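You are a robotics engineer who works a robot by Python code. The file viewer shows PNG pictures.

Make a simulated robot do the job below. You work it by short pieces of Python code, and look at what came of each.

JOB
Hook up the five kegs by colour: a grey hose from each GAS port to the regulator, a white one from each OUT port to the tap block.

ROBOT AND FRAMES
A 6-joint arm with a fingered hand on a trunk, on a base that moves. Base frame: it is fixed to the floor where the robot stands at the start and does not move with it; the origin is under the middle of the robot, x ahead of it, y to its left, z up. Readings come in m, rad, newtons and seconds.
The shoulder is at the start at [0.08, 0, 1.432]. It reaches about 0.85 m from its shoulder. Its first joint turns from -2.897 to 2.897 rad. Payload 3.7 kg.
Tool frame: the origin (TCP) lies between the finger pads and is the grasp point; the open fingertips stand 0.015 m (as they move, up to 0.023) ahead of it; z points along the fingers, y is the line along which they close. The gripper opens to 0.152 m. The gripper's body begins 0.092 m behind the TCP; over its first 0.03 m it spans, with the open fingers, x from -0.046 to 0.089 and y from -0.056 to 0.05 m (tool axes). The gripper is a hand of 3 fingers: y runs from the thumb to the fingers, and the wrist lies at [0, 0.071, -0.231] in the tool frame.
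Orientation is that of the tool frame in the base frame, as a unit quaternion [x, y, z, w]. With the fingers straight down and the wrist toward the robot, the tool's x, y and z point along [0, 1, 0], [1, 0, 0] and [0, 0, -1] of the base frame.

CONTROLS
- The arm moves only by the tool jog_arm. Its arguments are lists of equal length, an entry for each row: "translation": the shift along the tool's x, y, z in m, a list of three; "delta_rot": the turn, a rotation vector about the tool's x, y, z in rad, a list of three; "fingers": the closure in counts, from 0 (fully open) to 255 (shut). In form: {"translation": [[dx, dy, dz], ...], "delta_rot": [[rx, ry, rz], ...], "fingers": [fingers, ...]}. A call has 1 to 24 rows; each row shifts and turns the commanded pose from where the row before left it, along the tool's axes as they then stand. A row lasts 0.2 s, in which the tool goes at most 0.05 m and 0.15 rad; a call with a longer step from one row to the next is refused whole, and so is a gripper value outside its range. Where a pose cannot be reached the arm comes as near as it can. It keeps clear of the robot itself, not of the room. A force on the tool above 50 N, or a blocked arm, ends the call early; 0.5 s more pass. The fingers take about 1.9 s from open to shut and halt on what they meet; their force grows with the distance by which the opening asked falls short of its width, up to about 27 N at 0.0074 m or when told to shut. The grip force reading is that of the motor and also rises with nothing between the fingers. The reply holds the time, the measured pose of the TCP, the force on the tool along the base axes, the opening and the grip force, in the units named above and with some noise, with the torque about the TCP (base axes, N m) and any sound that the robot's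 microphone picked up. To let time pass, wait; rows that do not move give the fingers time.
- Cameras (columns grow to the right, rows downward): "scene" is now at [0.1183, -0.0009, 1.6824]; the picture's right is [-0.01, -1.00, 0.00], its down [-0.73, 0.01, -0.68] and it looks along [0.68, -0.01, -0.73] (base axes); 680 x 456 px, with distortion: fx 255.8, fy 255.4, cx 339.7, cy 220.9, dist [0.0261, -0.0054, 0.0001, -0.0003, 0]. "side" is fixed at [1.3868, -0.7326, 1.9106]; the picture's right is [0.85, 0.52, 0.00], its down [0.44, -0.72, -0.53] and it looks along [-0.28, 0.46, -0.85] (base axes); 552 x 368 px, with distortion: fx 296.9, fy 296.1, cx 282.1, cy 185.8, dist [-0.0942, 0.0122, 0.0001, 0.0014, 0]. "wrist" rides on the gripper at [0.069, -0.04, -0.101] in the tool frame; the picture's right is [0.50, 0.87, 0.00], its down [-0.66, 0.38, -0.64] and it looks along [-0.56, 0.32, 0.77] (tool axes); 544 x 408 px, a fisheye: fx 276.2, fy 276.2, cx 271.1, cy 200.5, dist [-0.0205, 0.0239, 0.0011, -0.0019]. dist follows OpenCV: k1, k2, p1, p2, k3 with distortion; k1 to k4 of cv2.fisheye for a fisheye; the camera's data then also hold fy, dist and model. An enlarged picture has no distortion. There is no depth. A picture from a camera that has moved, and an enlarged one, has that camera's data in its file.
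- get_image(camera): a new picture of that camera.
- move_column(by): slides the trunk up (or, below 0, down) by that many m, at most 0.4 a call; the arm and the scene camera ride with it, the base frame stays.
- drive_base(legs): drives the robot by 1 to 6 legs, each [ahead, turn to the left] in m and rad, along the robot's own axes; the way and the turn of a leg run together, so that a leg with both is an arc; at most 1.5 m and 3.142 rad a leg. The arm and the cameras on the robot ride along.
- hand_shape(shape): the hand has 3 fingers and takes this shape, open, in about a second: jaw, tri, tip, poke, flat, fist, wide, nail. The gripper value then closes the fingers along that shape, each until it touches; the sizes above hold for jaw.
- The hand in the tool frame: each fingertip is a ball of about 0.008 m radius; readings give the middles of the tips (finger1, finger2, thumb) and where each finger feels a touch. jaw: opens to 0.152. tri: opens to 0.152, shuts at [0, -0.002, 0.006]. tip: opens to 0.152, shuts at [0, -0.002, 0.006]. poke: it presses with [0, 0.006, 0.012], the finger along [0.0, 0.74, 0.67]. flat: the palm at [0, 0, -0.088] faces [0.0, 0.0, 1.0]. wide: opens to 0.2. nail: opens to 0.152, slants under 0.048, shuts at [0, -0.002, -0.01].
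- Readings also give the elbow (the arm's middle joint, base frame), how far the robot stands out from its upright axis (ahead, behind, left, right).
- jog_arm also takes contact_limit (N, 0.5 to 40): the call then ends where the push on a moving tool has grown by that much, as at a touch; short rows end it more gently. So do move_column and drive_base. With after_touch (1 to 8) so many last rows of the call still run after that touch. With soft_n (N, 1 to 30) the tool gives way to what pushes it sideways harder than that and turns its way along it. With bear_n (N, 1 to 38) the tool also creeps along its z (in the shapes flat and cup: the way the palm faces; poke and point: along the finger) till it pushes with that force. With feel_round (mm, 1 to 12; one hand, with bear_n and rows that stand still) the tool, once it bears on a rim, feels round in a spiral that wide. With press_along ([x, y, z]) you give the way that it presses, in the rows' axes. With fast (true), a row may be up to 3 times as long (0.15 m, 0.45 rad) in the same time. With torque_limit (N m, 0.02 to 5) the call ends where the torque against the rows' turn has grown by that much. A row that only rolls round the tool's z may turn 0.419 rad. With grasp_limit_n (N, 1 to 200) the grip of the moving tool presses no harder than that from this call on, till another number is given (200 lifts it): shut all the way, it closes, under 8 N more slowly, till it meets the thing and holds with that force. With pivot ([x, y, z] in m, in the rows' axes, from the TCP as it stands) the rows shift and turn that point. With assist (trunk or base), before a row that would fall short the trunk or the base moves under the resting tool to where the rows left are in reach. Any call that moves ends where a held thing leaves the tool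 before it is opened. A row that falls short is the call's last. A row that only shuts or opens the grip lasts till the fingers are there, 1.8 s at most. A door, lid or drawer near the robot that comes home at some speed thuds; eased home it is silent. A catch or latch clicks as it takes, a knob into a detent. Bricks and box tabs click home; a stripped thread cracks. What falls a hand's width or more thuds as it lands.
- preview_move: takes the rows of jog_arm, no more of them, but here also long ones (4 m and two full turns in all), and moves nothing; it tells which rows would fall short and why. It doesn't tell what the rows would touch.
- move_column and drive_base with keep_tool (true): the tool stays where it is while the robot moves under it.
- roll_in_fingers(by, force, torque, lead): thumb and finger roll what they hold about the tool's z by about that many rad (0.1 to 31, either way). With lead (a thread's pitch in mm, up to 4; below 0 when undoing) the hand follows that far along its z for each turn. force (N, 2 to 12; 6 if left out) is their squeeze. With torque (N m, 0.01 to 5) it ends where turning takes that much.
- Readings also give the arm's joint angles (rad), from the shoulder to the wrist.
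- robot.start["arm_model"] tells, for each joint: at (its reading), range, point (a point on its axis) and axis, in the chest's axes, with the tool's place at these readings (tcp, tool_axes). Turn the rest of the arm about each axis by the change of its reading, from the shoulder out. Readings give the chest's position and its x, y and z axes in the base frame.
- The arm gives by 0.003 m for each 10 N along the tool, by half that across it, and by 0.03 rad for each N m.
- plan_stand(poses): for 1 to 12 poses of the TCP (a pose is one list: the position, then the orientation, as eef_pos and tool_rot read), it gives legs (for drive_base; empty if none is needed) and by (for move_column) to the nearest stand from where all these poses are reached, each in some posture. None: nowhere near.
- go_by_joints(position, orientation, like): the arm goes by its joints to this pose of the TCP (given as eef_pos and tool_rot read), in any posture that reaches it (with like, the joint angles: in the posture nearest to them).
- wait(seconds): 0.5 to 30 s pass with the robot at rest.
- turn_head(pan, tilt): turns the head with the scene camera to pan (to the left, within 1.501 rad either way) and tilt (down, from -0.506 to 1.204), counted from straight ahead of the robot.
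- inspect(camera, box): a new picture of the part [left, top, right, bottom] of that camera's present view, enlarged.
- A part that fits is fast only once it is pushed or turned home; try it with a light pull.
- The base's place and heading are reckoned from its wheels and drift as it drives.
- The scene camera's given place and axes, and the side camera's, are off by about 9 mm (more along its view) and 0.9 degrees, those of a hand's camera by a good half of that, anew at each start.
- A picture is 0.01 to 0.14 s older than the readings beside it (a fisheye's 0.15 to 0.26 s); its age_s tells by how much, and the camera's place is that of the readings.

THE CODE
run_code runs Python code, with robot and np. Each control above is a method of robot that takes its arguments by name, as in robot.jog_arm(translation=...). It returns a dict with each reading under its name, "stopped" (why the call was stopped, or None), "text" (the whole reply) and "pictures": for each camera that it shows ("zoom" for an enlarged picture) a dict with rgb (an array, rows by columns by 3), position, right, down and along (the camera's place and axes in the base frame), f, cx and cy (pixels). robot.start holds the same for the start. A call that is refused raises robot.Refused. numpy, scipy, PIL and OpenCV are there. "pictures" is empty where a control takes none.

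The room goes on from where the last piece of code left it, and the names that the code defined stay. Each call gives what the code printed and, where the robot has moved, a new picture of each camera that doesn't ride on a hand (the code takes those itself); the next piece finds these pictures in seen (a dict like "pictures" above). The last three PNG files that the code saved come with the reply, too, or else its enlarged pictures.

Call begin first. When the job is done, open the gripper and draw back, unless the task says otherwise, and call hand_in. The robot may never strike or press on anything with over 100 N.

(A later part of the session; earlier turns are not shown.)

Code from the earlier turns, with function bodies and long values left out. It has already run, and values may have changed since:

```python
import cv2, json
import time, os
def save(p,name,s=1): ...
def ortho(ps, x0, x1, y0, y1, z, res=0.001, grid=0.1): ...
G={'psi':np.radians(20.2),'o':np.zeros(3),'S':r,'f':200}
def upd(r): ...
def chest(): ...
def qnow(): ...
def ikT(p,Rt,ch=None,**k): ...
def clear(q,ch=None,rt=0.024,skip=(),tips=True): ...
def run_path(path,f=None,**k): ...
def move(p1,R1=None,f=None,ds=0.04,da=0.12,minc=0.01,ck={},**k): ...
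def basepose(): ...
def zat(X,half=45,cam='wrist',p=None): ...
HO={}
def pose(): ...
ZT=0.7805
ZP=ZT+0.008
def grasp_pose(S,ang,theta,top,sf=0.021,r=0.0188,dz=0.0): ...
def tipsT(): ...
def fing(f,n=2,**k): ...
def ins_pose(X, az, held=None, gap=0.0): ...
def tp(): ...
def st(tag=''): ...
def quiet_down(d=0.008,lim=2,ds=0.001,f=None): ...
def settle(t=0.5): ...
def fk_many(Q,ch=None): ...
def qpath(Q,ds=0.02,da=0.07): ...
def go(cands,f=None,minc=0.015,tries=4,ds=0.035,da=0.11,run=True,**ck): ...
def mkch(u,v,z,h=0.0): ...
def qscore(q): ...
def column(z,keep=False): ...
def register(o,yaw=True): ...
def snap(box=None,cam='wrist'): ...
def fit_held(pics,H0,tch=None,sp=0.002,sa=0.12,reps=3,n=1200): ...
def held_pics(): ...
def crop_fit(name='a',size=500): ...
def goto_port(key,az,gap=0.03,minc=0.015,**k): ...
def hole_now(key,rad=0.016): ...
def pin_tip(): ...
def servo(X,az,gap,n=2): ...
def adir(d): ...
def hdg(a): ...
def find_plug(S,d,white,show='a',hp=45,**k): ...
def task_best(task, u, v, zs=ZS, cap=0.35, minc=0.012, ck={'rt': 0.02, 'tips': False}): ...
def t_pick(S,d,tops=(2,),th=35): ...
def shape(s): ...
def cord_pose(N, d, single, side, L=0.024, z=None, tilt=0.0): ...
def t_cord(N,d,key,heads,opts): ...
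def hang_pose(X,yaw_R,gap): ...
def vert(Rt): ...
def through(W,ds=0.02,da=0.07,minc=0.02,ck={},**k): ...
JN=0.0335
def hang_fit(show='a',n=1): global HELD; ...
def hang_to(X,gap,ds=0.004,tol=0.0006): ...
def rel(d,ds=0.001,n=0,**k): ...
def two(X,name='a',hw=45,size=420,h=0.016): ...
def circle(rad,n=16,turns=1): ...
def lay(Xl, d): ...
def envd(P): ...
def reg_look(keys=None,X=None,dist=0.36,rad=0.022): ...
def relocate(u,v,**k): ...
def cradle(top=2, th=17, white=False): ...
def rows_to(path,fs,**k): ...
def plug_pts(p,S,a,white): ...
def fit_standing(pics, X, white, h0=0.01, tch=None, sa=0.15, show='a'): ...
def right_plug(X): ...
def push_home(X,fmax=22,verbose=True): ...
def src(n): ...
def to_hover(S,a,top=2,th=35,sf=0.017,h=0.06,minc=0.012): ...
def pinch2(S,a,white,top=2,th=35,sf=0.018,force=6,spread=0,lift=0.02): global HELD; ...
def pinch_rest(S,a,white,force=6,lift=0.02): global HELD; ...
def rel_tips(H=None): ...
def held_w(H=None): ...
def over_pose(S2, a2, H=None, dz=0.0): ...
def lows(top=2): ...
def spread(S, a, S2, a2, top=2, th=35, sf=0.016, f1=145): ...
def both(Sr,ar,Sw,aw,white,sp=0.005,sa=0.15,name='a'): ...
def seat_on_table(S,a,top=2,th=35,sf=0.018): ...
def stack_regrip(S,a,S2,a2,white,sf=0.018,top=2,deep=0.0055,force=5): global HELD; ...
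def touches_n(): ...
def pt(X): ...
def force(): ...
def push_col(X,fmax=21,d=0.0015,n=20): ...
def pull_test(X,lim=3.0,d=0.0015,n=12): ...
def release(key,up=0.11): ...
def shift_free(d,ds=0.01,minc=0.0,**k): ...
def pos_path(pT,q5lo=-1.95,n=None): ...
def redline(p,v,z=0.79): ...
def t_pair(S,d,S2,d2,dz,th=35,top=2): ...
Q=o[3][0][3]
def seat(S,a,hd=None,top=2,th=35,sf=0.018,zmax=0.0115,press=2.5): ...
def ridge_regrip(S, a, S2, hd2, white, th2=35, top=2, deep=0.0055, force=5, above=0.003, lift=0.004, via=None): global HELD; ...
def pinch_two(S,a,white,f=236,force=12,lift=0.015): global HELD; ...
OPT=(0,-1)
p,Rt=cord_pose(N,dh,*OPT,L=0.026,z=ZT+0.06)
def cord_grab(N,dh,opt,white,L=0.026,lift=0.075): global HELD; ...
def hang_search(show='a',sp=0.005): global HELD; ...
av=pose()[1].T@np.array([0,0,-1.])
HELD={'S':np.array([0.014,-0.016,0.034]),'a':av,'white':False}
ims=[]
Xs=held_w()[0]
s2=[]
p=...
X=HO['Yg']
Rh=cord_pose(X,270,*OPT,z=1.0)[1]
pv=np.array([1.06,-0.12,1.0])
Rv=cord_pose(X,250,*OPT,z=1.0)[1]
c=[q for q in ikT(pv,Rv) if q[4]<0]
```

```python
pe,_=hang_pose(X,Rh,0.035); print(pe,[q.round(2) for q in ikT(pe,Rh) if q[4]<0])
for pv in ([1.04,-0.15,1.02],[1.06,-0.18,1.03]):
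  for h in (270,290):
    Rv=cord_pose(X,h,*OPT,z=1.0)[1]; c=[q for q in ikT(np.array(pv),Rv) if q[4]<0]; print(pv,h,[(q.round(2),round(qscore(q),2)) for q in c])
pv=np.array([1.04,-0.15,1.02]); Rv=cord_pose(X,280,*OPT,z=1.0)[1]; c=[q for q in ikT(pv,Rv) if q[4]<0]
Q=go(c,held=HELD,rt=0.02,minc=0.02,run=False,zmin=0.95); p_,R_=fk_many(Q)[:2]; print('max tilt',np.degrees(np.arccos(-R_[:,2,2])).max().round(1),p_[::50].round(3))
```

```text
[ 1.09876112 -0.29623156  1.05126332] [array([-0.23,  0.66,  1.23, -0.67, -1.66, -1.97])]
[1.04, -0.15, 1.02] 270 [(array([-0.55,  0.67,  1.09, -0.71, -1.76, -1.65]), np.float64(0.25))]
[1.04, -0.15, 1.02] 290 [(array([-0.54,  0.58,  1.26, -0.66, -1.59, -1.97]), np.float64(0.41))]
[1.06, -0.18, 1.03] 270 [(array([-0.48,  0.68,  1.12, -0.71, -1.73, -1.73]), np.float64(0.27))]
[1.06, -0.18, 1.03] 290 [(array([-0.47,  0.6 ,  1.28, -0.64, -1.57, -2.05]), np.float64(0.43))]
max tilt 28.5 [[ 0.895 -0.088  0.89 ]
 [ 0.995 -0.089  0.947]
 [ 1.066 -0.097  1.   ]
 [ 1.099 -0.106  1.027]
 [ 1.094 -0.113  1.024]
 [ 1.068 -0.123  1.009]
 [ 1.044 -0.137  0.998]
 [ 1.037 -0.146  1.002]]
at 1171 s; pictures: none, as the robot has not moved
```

```python
run_path(qpath(Q,0.012,0.06)); st('via')
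move(pe+[0,0.03,0.01],Rh,ds=0.012,da=0.05,minc=0.015,ck={'rt':0.02}); move(pe,Rh,ds=0.004,minc=0.01,ck={'rt':0.02}); settle(3.0); st('port')
h=hole_now('Yg'); save(snap(),'b',1.3); hang_search('a',sp=0.004); print(pt(X))
```

```text
via z 1.0206 tipz [1.0312 1.0325 1.0327] r [0.0101 0.0077 0.0098] tz [-0.0106 -0.0119 -0.0121] [False, False, False] chord None 0.0052 12.1 [-0.4, 0.2, -0.1]
port z 1.0518 tipz [1.0624 1.0637 1.0639] r [0.0101 0.0077 0.0098] tz [-0.0106 -0.0119 -0.0121] [False, False, False] chord None 0.0052 11.9 [-1.2, -0.1, 0.5]
hole Yg [-0.4  0.2] r 3.73
held [ 17.2 -16.1  23.1] [ 0.003 -0.021  1.   ] th 1.2 score 0.553 off [0.  0.5]
(array([ 1.0923333 , -0.31843005,  1.0288231 ]), array([ 0.00301978, -0.02424135, -0.99970157]))
[-0.3 -0.9 38.9]
at 1193 s; pictures: scene, side, b.png, a.png
```

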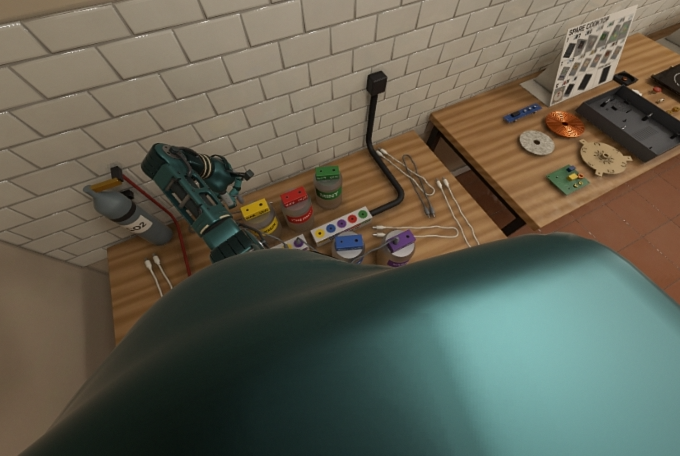

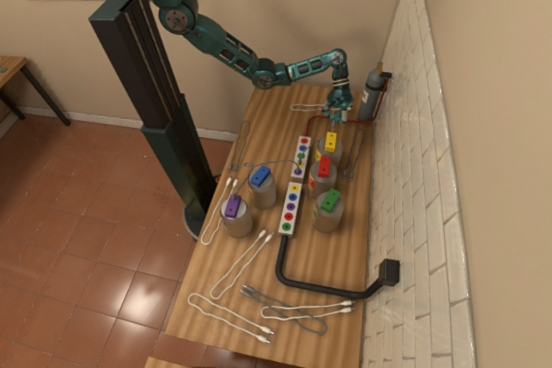

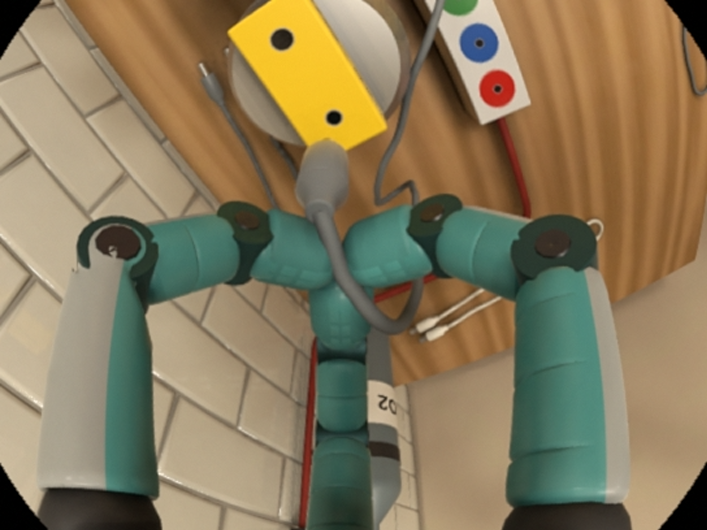

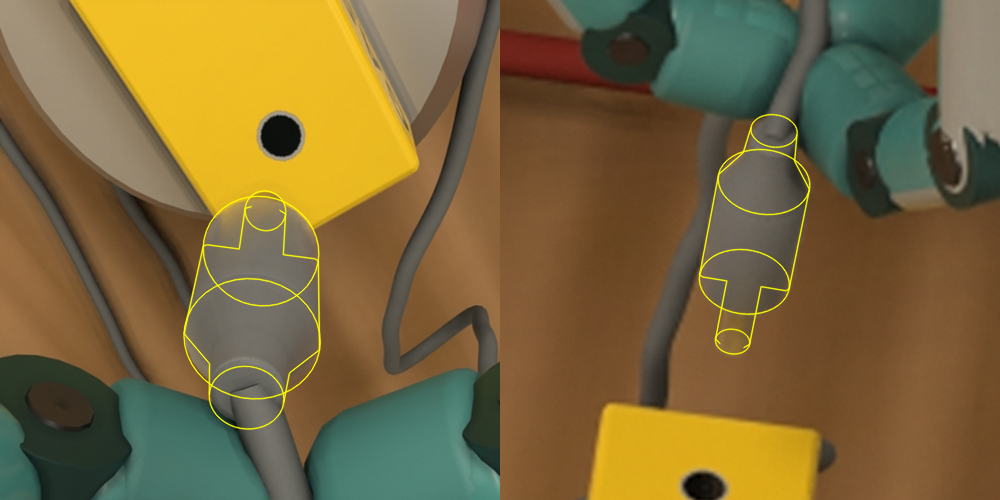

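```python
register({'Yg':h},yaw=False)
def hang_fix(X,n=2,show='a',sp=0.0015):
    global HELD
    Ts=[]
    for i in range(n):
        pp,RR=pose(); av=RR.T@np.array([0,0,-1.]); Xs=pp+RR@HELD['S']; pics=[zat(Xs+[0,0,0.005],70),zat(Xs,23,'side')]
        H=fit_held(pics,{'S':HELD['S'],'a':av,'white':HELD['white']},None,sp=sp,sa=0.03,reps=2,n=1200); Ts.append(H['S']-H['a']*JN)
        if i<n-1: settle(0.6)
    HELD={'S':np.mean(Ts,0)+av*JN,'a':av,'white':HELD['white']}
    if show: crop_fit(show,420)
    print('pin',pt(X))
upd(robot.move_column(by=-0.031)); settle(2.0); hang_fix(X,show=None)
e=X-pin_tip(); rel([e[0],e[1],0],n=2); settle(2.0); hang_fix(X); save(two(X,None),'b')
```

```text
registered 1 shift [-0.4  0.2] yaw 0.0 res 0.0
held [ 17.7 -15.8  22.4] [ 0.008 -0.01   1.   ] th 0.7 score 0.585 off [-0.   0.6]
held [ 17.7 -15.8  22.4] [ 0.009 -0.01   1.   ] th 0.8 score 0.585 off [-0.1  0.6]
pin [ 0.5 -0.2  7.9]
held [ 17.7 -15.9  21.9] [ 0.01  -0.013  1.   ] th 1.0 score 0.587 off [-0.   0.5]
held [ 17.7 -15.8  22.3] [ 0.006 -0.01   1.   ] th 0.7 score 0.584 off [0.1 0.3]
pin [-0.4 -0.2  7.9]
at 1200 s; pictures: scene, side, a.png, b.png
```

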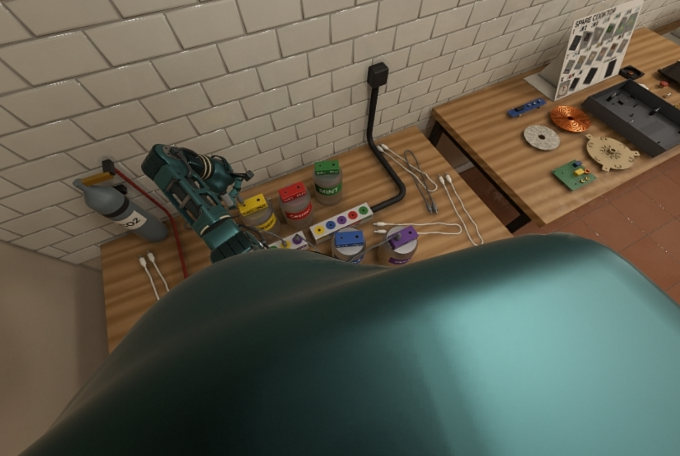

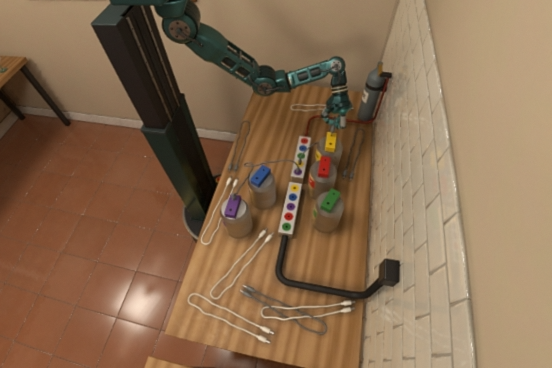

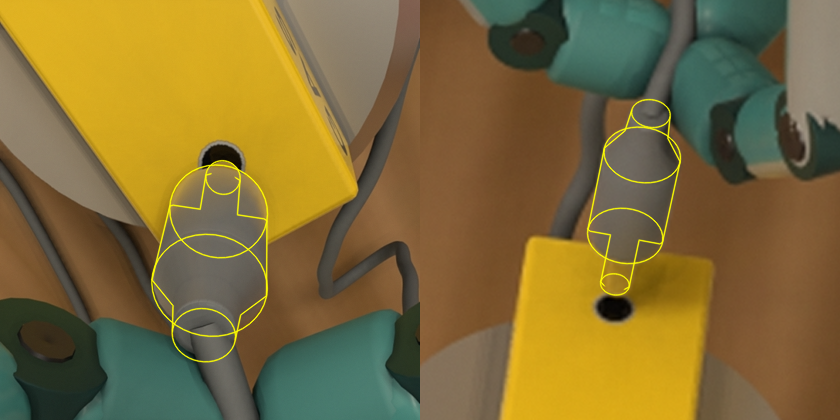

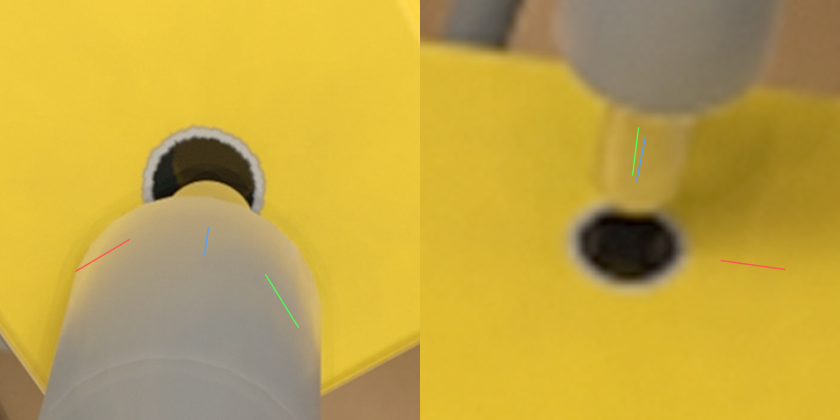

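```python
ims=[]
for d in (0.005,0.004,0.003,0.003):
    upd(robot.move_column(by=-d)); settle(0.7); ims.append(two(X,None,size=300)); print(pt(X))
save(np.vstack([np.hstack(ims[:2]),np.hstack(ims[2:])]),'b')
pics=[zat(X+[0,0,0.025],70),zat(X+[0,0,0.02],23,'side')]; Ss,as_=fit_standing(pics,X,False,h0=0.011)
```

```text
[-0.9 -0.   3.2]
[-0.7  0.6 -1.4]
[-1.   0.7 -3.9]
[-0.9  0.  -6.3]
standing: lean [-2.  -1.3] shoulder height mm 12.5 score 0.627
at 1205 s; pictures: scene, side, b.png, a.png
```

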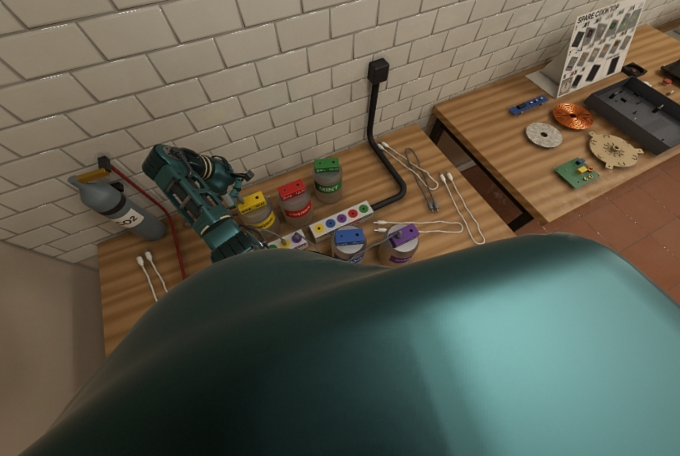

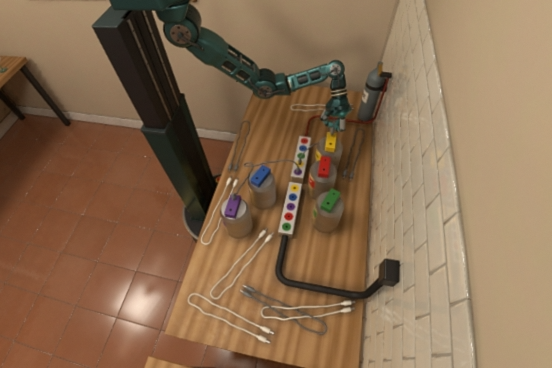

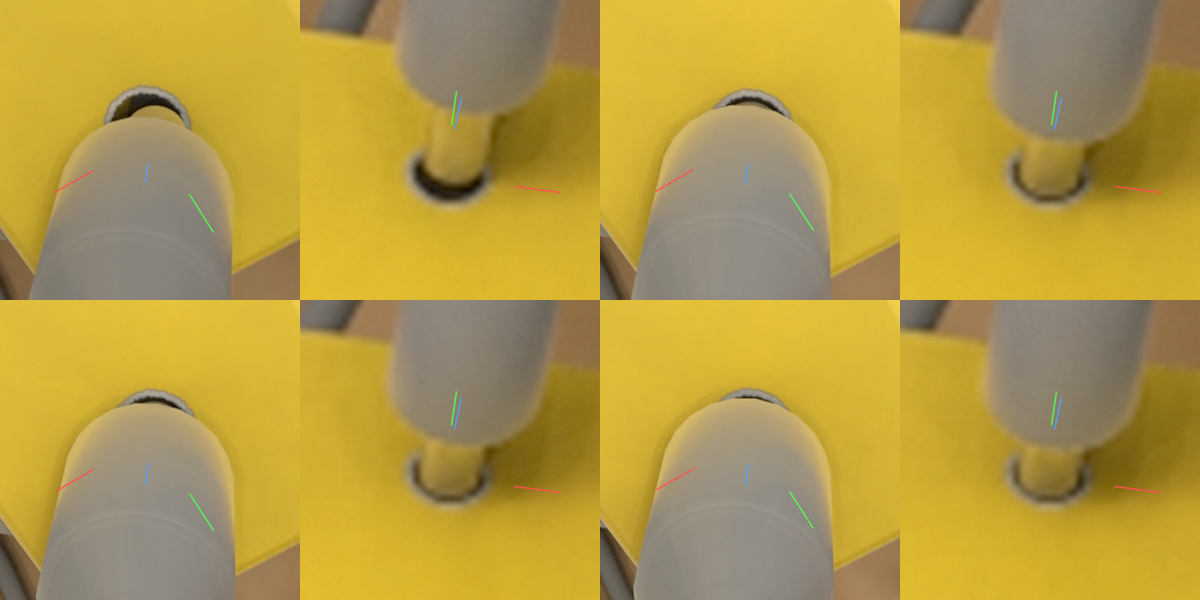

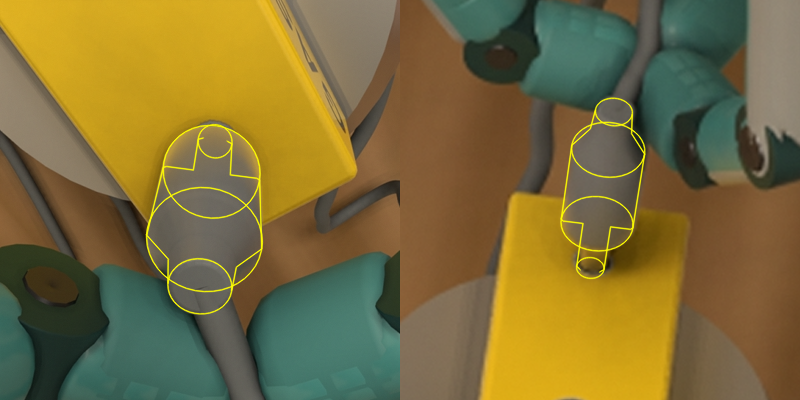

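```python
circle(0.002,n=10,turns=2); settle(0.7)
pics=[zat(X+[0,0,0.025],70),zat(X+[0,0,0.02],23,'side')]; Ss,as_=fit_standing(pics,X,False,h0=0.011,show=None)
upd(robot.move_column(by=-0.003)); circle(0.003,n=10,turns=2); settle(0.7)
pics=[zat(X+[0,0,0.025],70),zat(X+[0,0,0.02],23,'side')]; Ss,as_=fit_standing(pics,X,False,h0=0.011); save(two(X,None),'b')
```

```text
standing: lean [-2.3 -0.1] shoulder height mm 13.2 score 0.6
standing: lean [-2.4 -1.2] shoulder height mm 12.0 score 0.636
at 1217 s; pictures: scene, side, a.png, b.png
```

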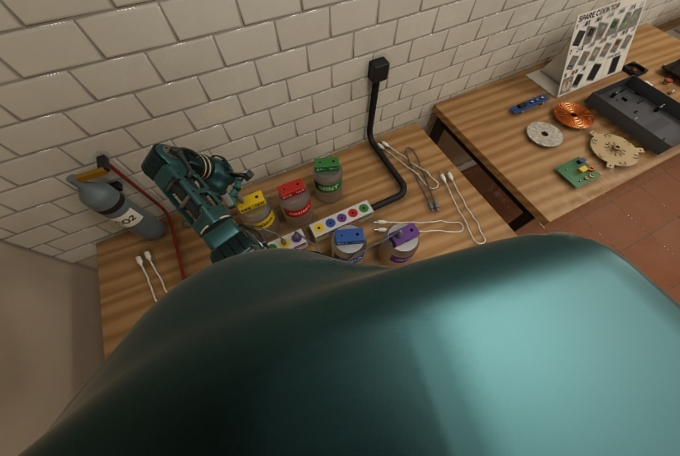

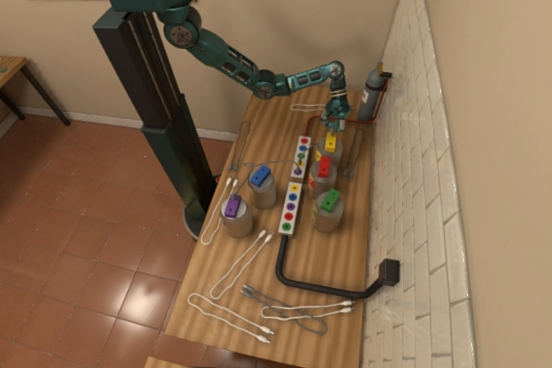

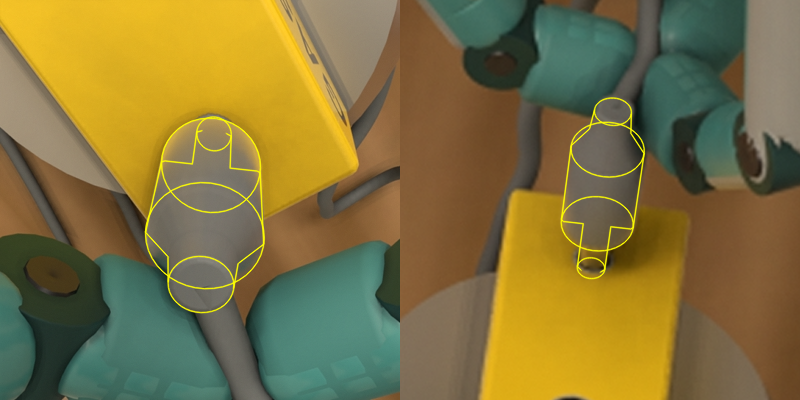

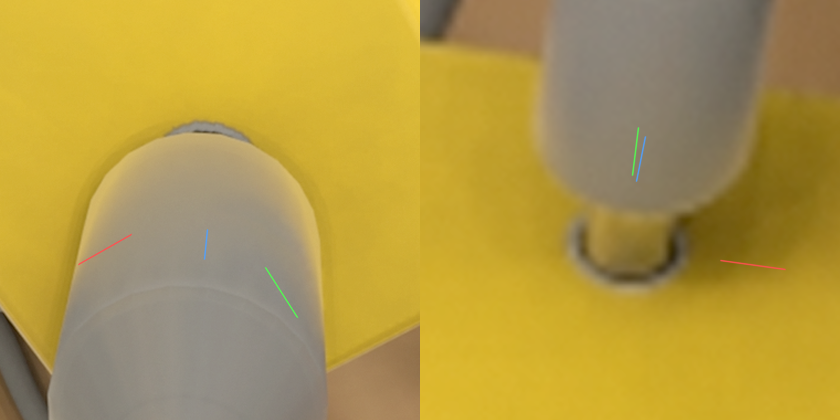

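```python
def look_stand(X,white,show=None,h0=0.012,sa=0.15):
    pics=[zat(X+[0,0,0.025],70),zat(X+[0,0,0.02],23,'side')]; return fit_standing(pics,X,white,h0=h0,show=show,sa=sa)
ims=[]
for i in range(3):
    rel([0,0.004,-0.001],0.001,n=3); Ss,as_=look_stand(X,False); crop_fit('a',330); ims.append(cv2.imread('a.png')[...,::-1] if os.path.exists('a.png') else None)
    if np.degrees(np.arccos(-as_[2]))>12: break
if ims[0] is not None: save(np.hstack(ims),'a')
```

```text
standing: lean [-3.4  2.9] shoulder height mm 12.4 score 0.649
standing: lean [-2.4  8.6] shoulder height mm 11.5 score 0.649
standing: lean [-1.7 14.4] shoulder height mm 11.0 score 0.62
at 1223 s; pictures: scene, side, a.png
```

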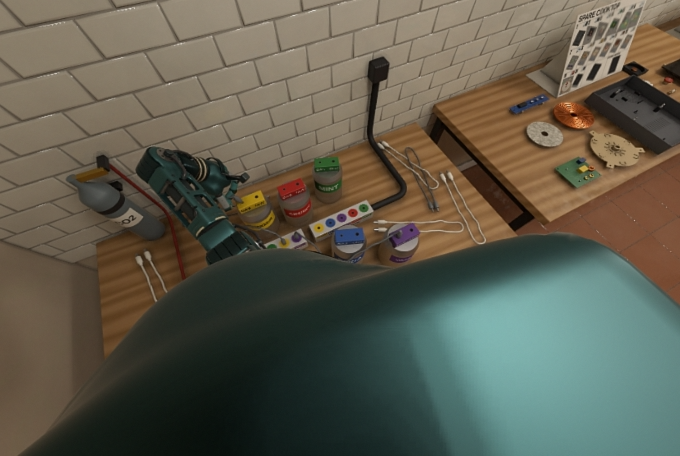

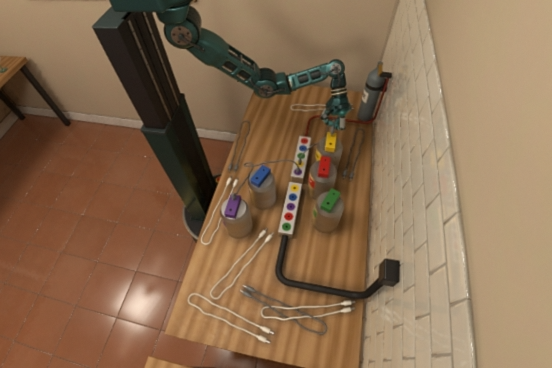

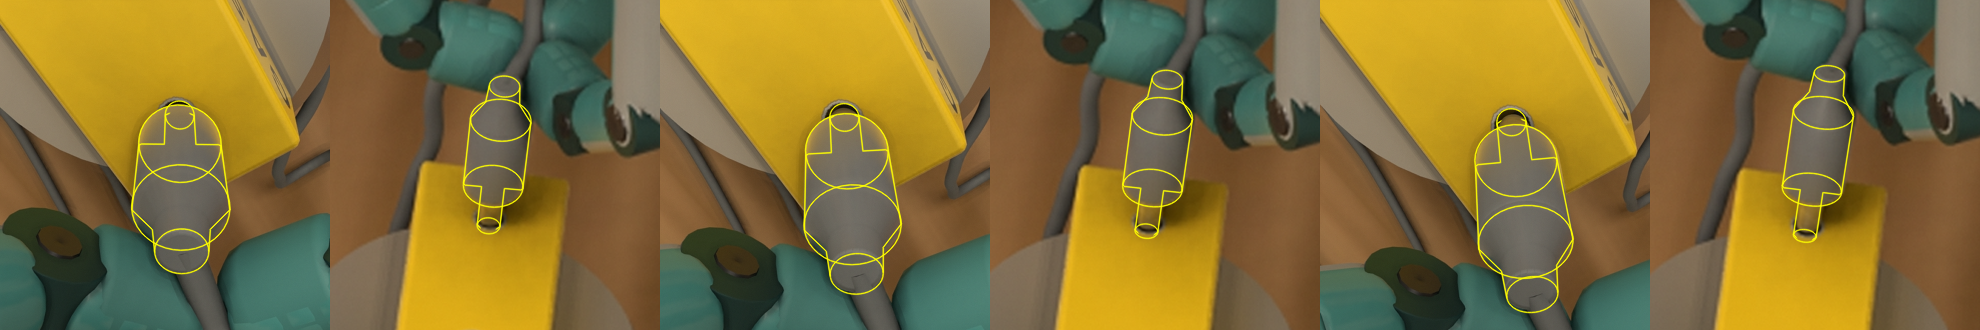

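```python
rel([0,-0.012,0.003],0.002,n=2); upd(robot.move_column(by=0.045)); column(1.48); settle(); st('out'); print(qnow().round(2))
hang_fix(X,n=1,show=None,sp=0.003)
move(np.array([1.04,-0.15,1.03]),cord_pose(X,280,*OPT,z=1.0)[1],ds=0.012,da=0.05,minc=0.015,ck={'rt':0.02})
Xl=np.array([0.838,-0.005,ZT]); Rl=cord_pose(Xl,130,*OPT,z=1.0)[1]; pl,_=hang_pose(Xl,Rl,0.07)
c=[q for q in ikT(pl,Rl) if q[4]<0]; print(c)
go(c,held=HELD,rt=0.02,minc=0.02,ds=0.012,da=0.06,zmin=0.92); settle(2.0); print(qnow().round(2), pt(Xl))
save(snap(),'b',1.2)
```

```text
out z 1.0507 tipz [1.0613 1.0625 1.0629] r [0.0101 0.0077 0.0083] tz [-0.0106 -0.0119 -0.0122] [False, False, False] chord None 0.0049 12.4 [0.1, 0.2, 0.8]
[-0.23  0.67  1.23 -0.68 -1.66 -1.98]
held [ 18.5 -15.7  17.3] [ 0.008 -0.004  1.   ] th 0.5 score 0.549 off [0.4 0.1]
pin [-1.5 -1.5 43.6]
[array([-0.729382  ,  0.5447568 ,  0.8079702 ,  0.61848252, -1.68469775,
        1.07584401])]
[-0.73  0.54  0.82  0.62 -1.69  1.08] [-0.5 -0.2 70. ]
at 1245 s; pictures: scene, side, b.png
```

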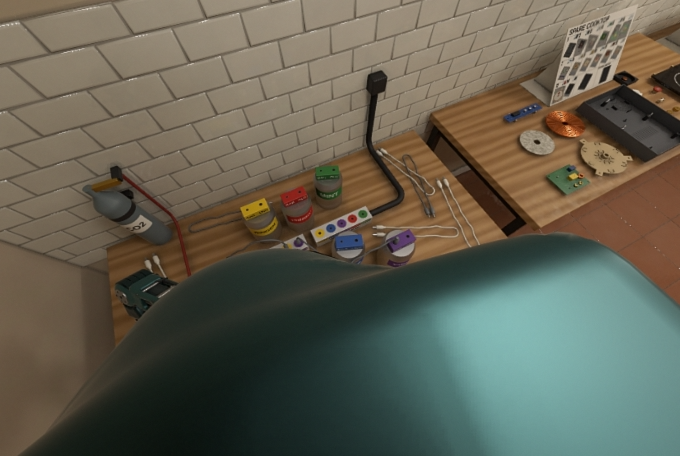

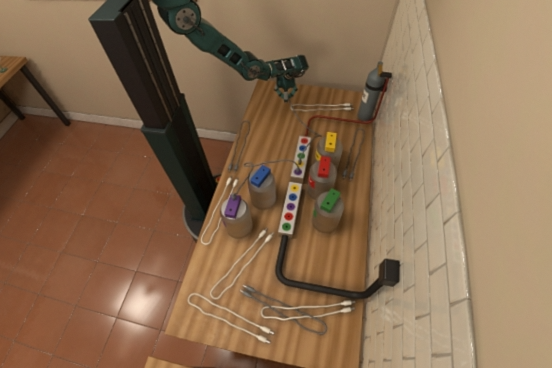

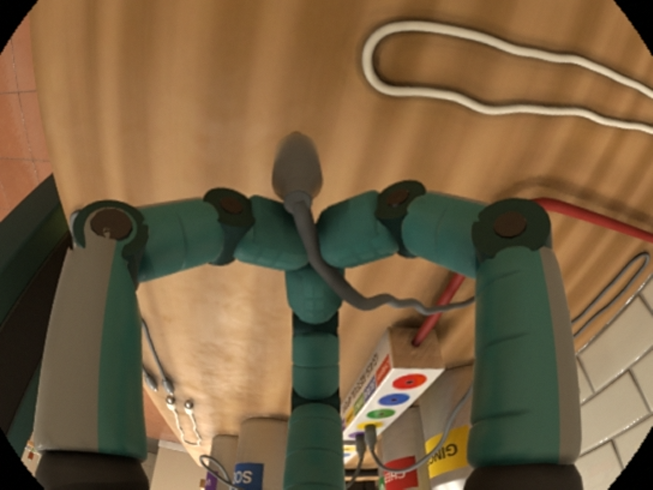

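```python
upd(robot.move_column(by=-0.066)); settle(1.0); print(pt(Xl))
upd(robot.move_column(by=-0.004)); upd(robot.move_column(by=-0.03,keep_tool=True)); print(qnow().round(2),pt(Xl))
lay(Xl,122); quiet_down(0.006,2); fing(190); rel([0,0,0.02],0.005); upd(robot.move_column(by=0.04)); settle()
Sw,aw=find_plug(Xl-adir(122)*0.015,120,False,show='a',hp=90,sp=0.008,sa=0.25)
save(ortho([snap()],0.76,1.0,-0.22,0.08,ZP,0.0004,0.02),'b')
```

```text
[-0.  -0.3  4.8]
[-0.73  0.5   1.    0.64 -1.8   1.16] [-1.2 -0.3  0.4]
plug [ 0.8621 -0.0514  0.7895] 132.4 0.613
at 1263 s; pictures: scene, side, a.png, b.png
```

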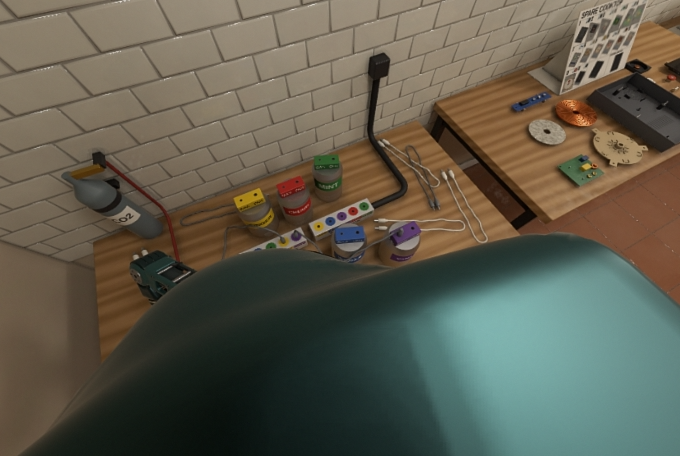

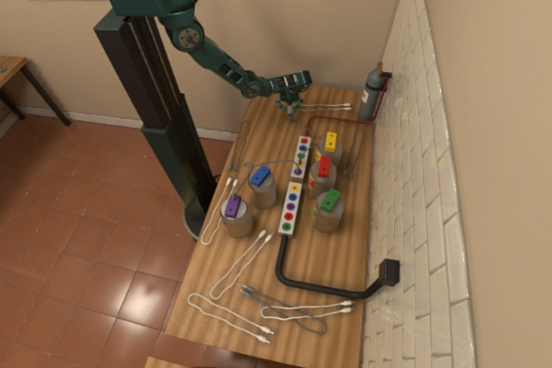

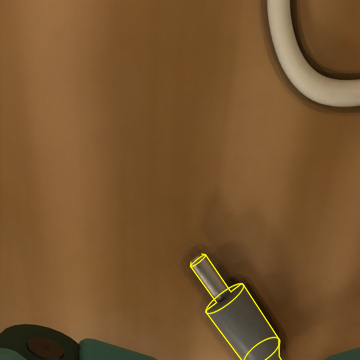

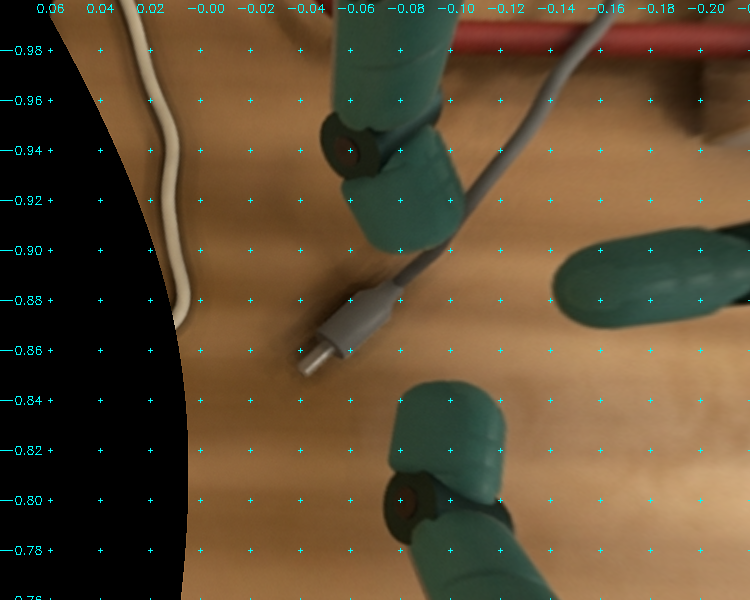

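```python
C=Sw-aw*0.017; b=basepose()
for d in (132,122,114,106):
    for th in (36,40):
        r=task_best(t_pick(C+adir(d)*0.021,d,th=th),b[0],b[1],minc=0.006)
        if r[3] is not None: print(d,th,r[0],r[2],clear(r[3][0],mkch(b[0],b[1],r[2]),rt=0.02,tips=False,skip=('table',)),r[3][0].round(2))
```

```text
122 36 -0.15 1.2 (-0.0044, 'blocks', 'wrist') [-0.26  0.38  1.25  1.66 -1.86  1.66]
122 40 0.18 1.2 (0.0112, 'blocks', 'wrist') [-0.27  0.37  1.33  1.61 -1.85  1.7 ]
114 36 -0.01 1.16 (-0.0044, 'blocks', 'wrist') [-0.24  0.29  1.55  1.69 -1.72  1.85]
114 40 0.3 1.24 (0.0112, 'blocks', 'wrist') [-0.26  0.28  1.32  1.58 -1.73  1.6 ]
106 36 0.08 1.2 (-0.0036, 'blocks', 'wrist') [-0.23  0.18  1.55  1.65 -1.61  1.73]
106 40 0.38 1.32 (0.0121, 'blocks', 'wrist') [-0.25  0.25  1.05  1.56 -1.6   1.3 ]
at 1263 s; pictures: none, as the robot has not moved
```

```python
upd(robot.move_column(by=0.04)); shape('tri'); fing(203)
to_hover(C+adir(116)*0.017,adir(116),th=40,sf=0.017,h=0.09); column(1.25,keep=True)
p,Rt=grasp_pose(C+adir(116)*0.017,np.radians(116),np.radians(40),2,sf=0.017); move(p+[0,0,0.028],Rt,minc=0.0,ck={'tips':False}); fing(170); settle()
Sw,aw=find_plug(Sw,hdg(aw),False,show='b',hp=90,sp=0.003,sa=0.1)
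def pinch_sw(S,a,white,force=7,lift=0.02,n=2):
    global HELD
    p0,R0=pose(); rows_to([(p0-[0,0,0.001],R0)]*4,[255]*4,grasp_limit_n=force); st('pinched')
    pp,RR=pose(); top=G['top']; ah=RR[:,2]*[1,1,0]; ah/=np.linalg.norm(ah); T=tipsT()[lows(top)].mean(0); sf=(np.array(S)-T)@a
    HELD={'S':RR.T@(np.array([*(T+ah*sf)[:2],S[2]])-pp),'a':RR.T@ah,'white':white}
    rel([0,0,lift],0.004,n=2); st('lifted')
    for i in range(n):
        H=fit_held(held_pics()[:1],HELD,tp(),sa=0.15); rel_tips(H); HELD=H
        if i<n-1: settle(3.0); st('wait')
    crop_fit('a')
if seat(Sw,aw,hd=117,th=40,sf=0.017): pinch_sw(Sw,aw,False,n=3)
```

```text
hover q []
Traceback (most recent call last):
  File "code166", line 2, in <module>
    to_hover(C+adir(116)*0.017,adir(116),th=40,sf=0.017,h=0.09); column(1.25,keep=True)
    ~~~~~~~~^^^^^^^^^^^^^^^^^^^^^^^^^^^^^^^^^^^^^^^^^^^^^^^^^^^
  File "code111", line 6, in to_hover
    r=go(c,rt=0.024,minc=minc); settle(); return r
  File "code48", line 10, in go
    raise Exception('no way %s'%info)
Exception: no way []
at 1268 s; pictures: scene, side
```

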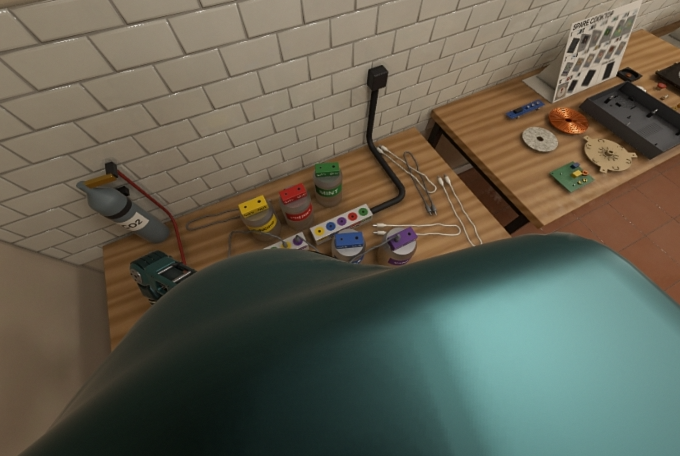

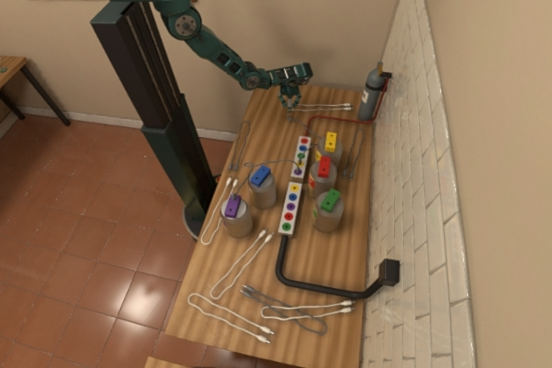

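```python
def reach(p,Rt,zc,minc=0.012,rt=0.024,**k):
    # take the posture for (p,Rt) at trunk height zc, from the present trunk height; then move the trunk
    c,Cc=chest()
    if c[2]<zc-0.004: column(zc); c,Cc=chest()
    dz=c[2]-zc; cands=[q for q in ikT(np.array(p)+[0,0,dz],Rt) if q[4]<0]; print('posture',[q.round(2).tolist() for q in cands])
    go(cands,rt=rt,minc=minc,**k); settle()
    if dz>0.004:
        cl=min(clear(qnow(),(np.array([c[0],c[1],z]),Cc),rt=rt,tips=False)[0] for z in np.linspace(c[2],zc,12))
        if cl<0.002: raise Exception('column way bad %s'%cl)
        column(zc); settle()
def to_hover(S,a,zc,top=2,th=35,sf=0.017,h=0.04,minc=0.012,**k):
    p,Rt=grasp_pose(S,np.arctan2(a[1],a[0]),np.radians(th),top,sf=sf)
    if G['f']!=203: fing(203)
    reach(p+[0,0,h],Rt,zc,minc=minc,**k); move(p+[0,0,0.028],Rt,minc=-0.002,ck={'tips':False}); fing(170); settle()
def pinch_sw(S,a,white,force=7,lift=0.02,n=2):
    global HELD
    p0,R0=pose(); rows_to([(p0-[0,0,0.001],R0)]*4,[255]*4,grasp_limit_n=force); st('pinched')
    pp,RR=pose(); top=G['top']; ah=RR[:,2]*[1,1,0]; ah/=np.linalg.norm(ah); T=tipsT()[lows(top)].mean(0); sf=(np.array(S)-T)@a
    HELD={'S':RR.T@(np.array([*(T+ah*sf)[:2],S[2]])-pp),'a':RR.T@ah,'white':white}
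    rel([0,0,lift],0.004,n=2); st('lifted')
    for i in range(n):
        H=fit_held(held_pics()[:1],HELD,tp(),sa=0.15); rel_tips(H); HELD=H
        if i<n-1: settle(3.0); st('wait')
    crop_fit('a')
to_hover(C+adir(116)*0.017,adir(116),1.25,th=40)
Sw,aw=find_plug(Sw,hdg(aw),False,show='b',hp=90,sp=0.003,sa=0.1)
if seat(Sw,aw,hd=117,th=40,sf=0.017): pinch_sw(Sw,aw,False,n=3)
```

```text
posture [[-0.23, 0.3, 1.4, 1.6, -1.76, 1.7]]
plug [ 0.8618 -0.0523  0.7884] 132.5 0.701
208 z 0.8015 tipz [0.7896 0.7892 0.8148] r [0.0222 0.0216 0.0221] tz [0.0055 0.0057 0.0057] [False, False, False] chord None 0.0281 0.1 [0.5, 0.3, -0.1]
219 z 0.8 tipz [0.7877 0.7885 0.8102] r [0.0187 0.0195 0.019 ] tz [0.0066 0.006  0.0069] [True, True, False] chord 38.5 0.0217 0.0 [-0.4, -0.7, 2.0]
pinched z 0.7989 tipz [0.7895 0.7886 0.8013] r [0.0163 0.017  0.0076] tz [0.0052 0.0056 0.0054] [True, True, True] chord 14.8 0.0065 6.2 [-0.6, 0.6, 4.3]
lifted z 0.8185 tipz [0.8089 0.8084 0.8197] r [0.0153 0.0151 0.0054] tz [0.0058 0.0058 0.0046] [True, True, True] chord 14.1 0.0064 7.2 [-0.2, -0.1, -0.5]
held [ 1.5  2.9 17.7] [ 0.08  -0.56   0.825] th 34.4 score 0.5 off []
tips (behind shoulder, left, up) mm [[11.5, -12.9, 2.2], [14.0, 12.8, 3.0], [6.3, 0.1, 14.3]]
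wait z 0.8185 tipz [0.809  0.8084 0.8197] r [0.0153 0.0151 0.0054] tz [0.0058 0.0058 0.0046] [True, True, True] chord 14.4 0.0064 7.0 [0.6, 0.3, -0.5]
held [ 1.5  2.9 17.7] [ 0.085 -0.563  0.822] th 34.7 score 0.504 off []
tips (behind shoulder, left, up) mm [[11.4, -13.0, 2.2], [14.0, 12.8, 3.1], [6.2, 0.0, 14.3]]
wait z 0.8185 tipz [0.809  0.8084 0.8197] r [0.0153 0.0151 0.0054] tz [0.0058 0.0058 0.0046] [True, True, True] chord 14.9 0.0064 6.8 [0.0, -0.6, 0.7]
held [ 1.   3.  18.6] [ 0.088 -0.559  0.824] th 34.5 score 0.504 off []
tips (behind shoulder, left, up) mm [[12.0, -13.6, 2.7], [14.7, 12.1, 3.5], [6.9, -0.6, 14.8]]
at 1295 s; pictures: scene, side, b.png, a.png
```

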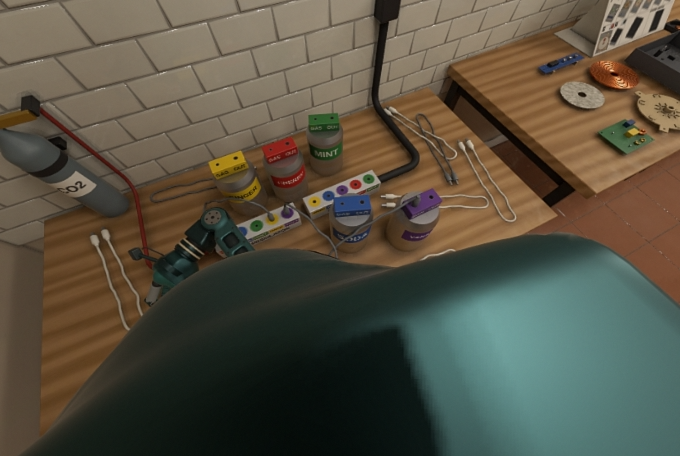

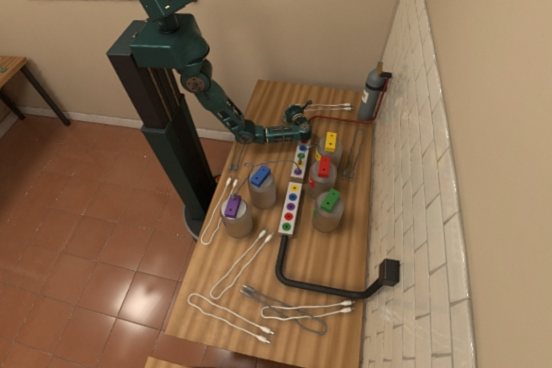

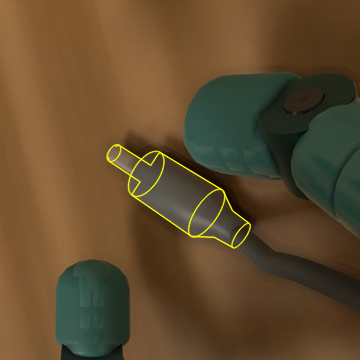

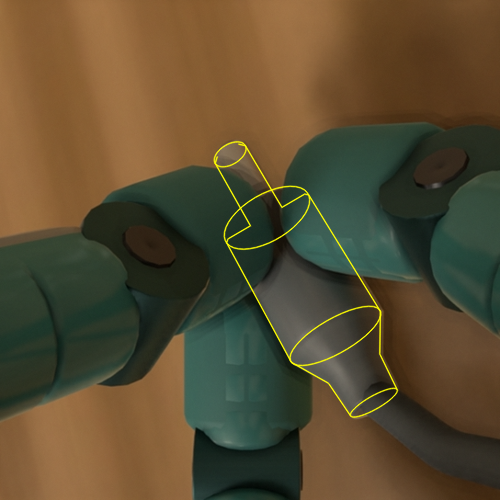

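```python
column(1.36); AZ=105; X=HO['Yg']; G['target']='Yg'
pv,Rv=ins_pose(np.array([1.07,-0.15,0.90]),np.radians(AZ)); c=[q for q in ikT(pv,Rv) if q[4]<0]; print(c, [q for q in ikT(*ins_pose(X,np.radians(AZ),gap=0.03),mkch(*chest()[0][:2],1.48)) if q[4]<0])
Q=go(c,held=HELD,rt=0.02,minc=0.02,run=False,zmin=0.91); print(fk_many(Q)[0][::50].round(3))
run_path(qpath(Q,0.016,0.07)); st('via'); column(1.48)
goto_port('Yg',AZ,gap=0.03)
h=hole_now('Yg'); pics=held_pics(); H=fit_held(pics,HELD,tp(),sp=0.002,sa=0.08); crop_fit('a'); rel_tips(H); HELD=H; print(pt(X)); save(snap(),'b',1.2)
```

```text
[array([-0.53650239,  0.95266435,  0.62793109,  0.11673868, -1.64920317,
        1.7567854 ])] [array([-0.26803455,  0.7143331 ,  1.05849953,  0.09506282, -1.87215155,
        1.47564868])]
[[ 0.872 -0.063  0.928]
 [ 0.929 -0.074  0.923]
 [ 0.983 -0.091  0.93 ]
 [ 1.026 -0.108  0.94 ]
 [ 1.053 -0.121  0.946]
 [ 1.065 -0.13   0.945]
 [ 1.068 -0.135  0.938]
 [ 1.066 -0.138  0.931]]
via z 0.9301 tipz [0.9283 0.931  0.9233] r [0.0153 0.0151 0.004 ] tz [0.0058 0.0058 0.0054] [True, True, True] chord 13.5 0.0058 7.5 [-0.2, -0.1, 0.5]
port z 1.0337 tipz [1.032  1.0347 1.0269] r [0.0153 0.0151 0.004 ] tz [0.0058 0.0058 0.0054] [True, True, True] chord 15.0 0.0056 7.1 [-0.9, -0.2, 0.0]
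hole Yg [0.3 0.2] r 3.79
held [ 1.7  3.6 18. ] [ 0.079 -0.519  0.851] th 31.7 score 0.543 off [-0.5 -0.8]
tips (behind shoulder, left, up) mm [[11.4, -12.7, 2.4], [13.9, 13.1, 3.0], [6.8, 0.0, 13.1]]
[ 0.7 -1.8 31. ]
at 1307 s; pictures: scene, side, a.png, b.png
```

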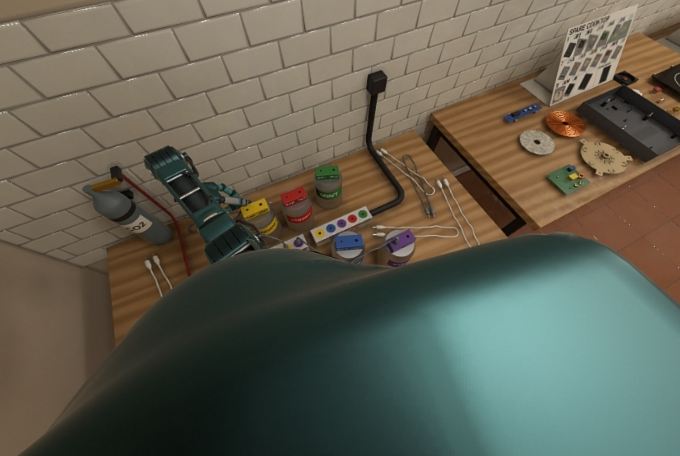

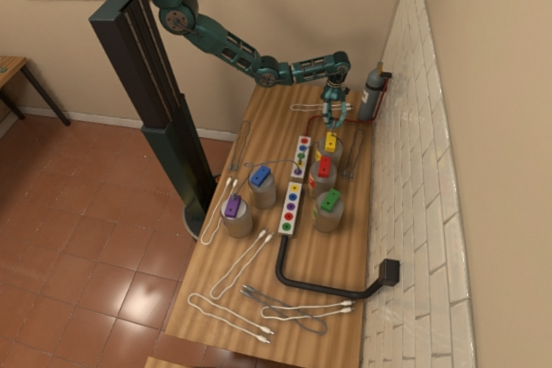

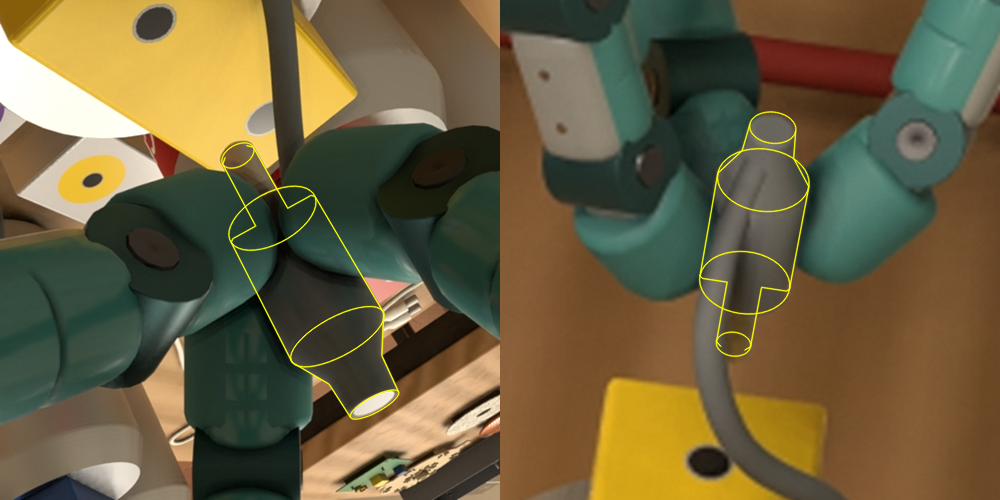

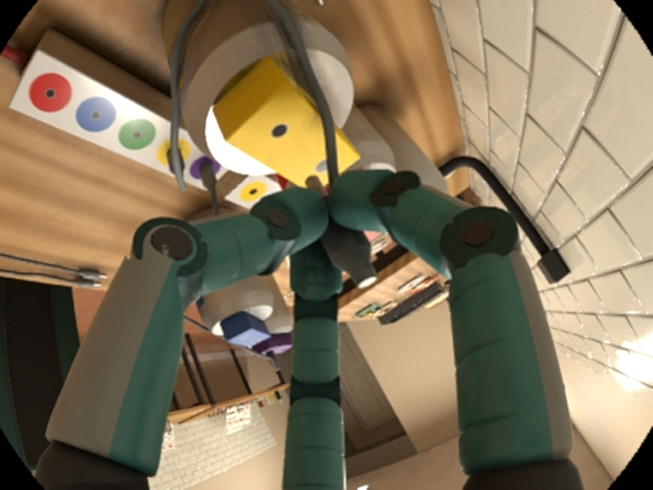

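```python
register({'Yg':h},yaw=False)
print(servo(X,AZ,0.012)); h=hole_now('Yg')
if h is not None and np.linalg.norm(h-X)<0.003: register({'Yg':h},yaw=False)
pics=held_pics(); H=fit_held(pics,HELD,tp(),sp=0.0012,sa=0.04); crop_fit('a',420); rel_tips(H); HELD=H
print(servo(X,AZ,0.004),pt(X),qnow().round(2)); save(two(X,None),'b')
```

```text
registered 1 shift [0.3 0.2] yaw 0.0 res 0.0
(array([0.0002, 0.0007, 0.0008]), 0.0076)
hole Yg [0.5 1.1] r 3.71
registered 1 shift [0.5 1.1] yaw 0.0 res 0.0
held [ 1.5  4.  18.5] [ 0.093 -0.522  0.848] th 32.0 score 0.525 off [ 0.5 -2. ]
tips (behind shoulder, left, up) mm [[11.5, -13.1, 2.9], [14.4, 12.6, 3.7], [7.0, -0.4, 13.7]]
(array([-0.0007, -0.0001, -0.0001]), 0.0037) [0.6 0.2 4.1] [-0.21  0.72  0.96  0.13 -1.8   1.44]
at 1311 s; pictures: scene, side, a.png, b.png
```

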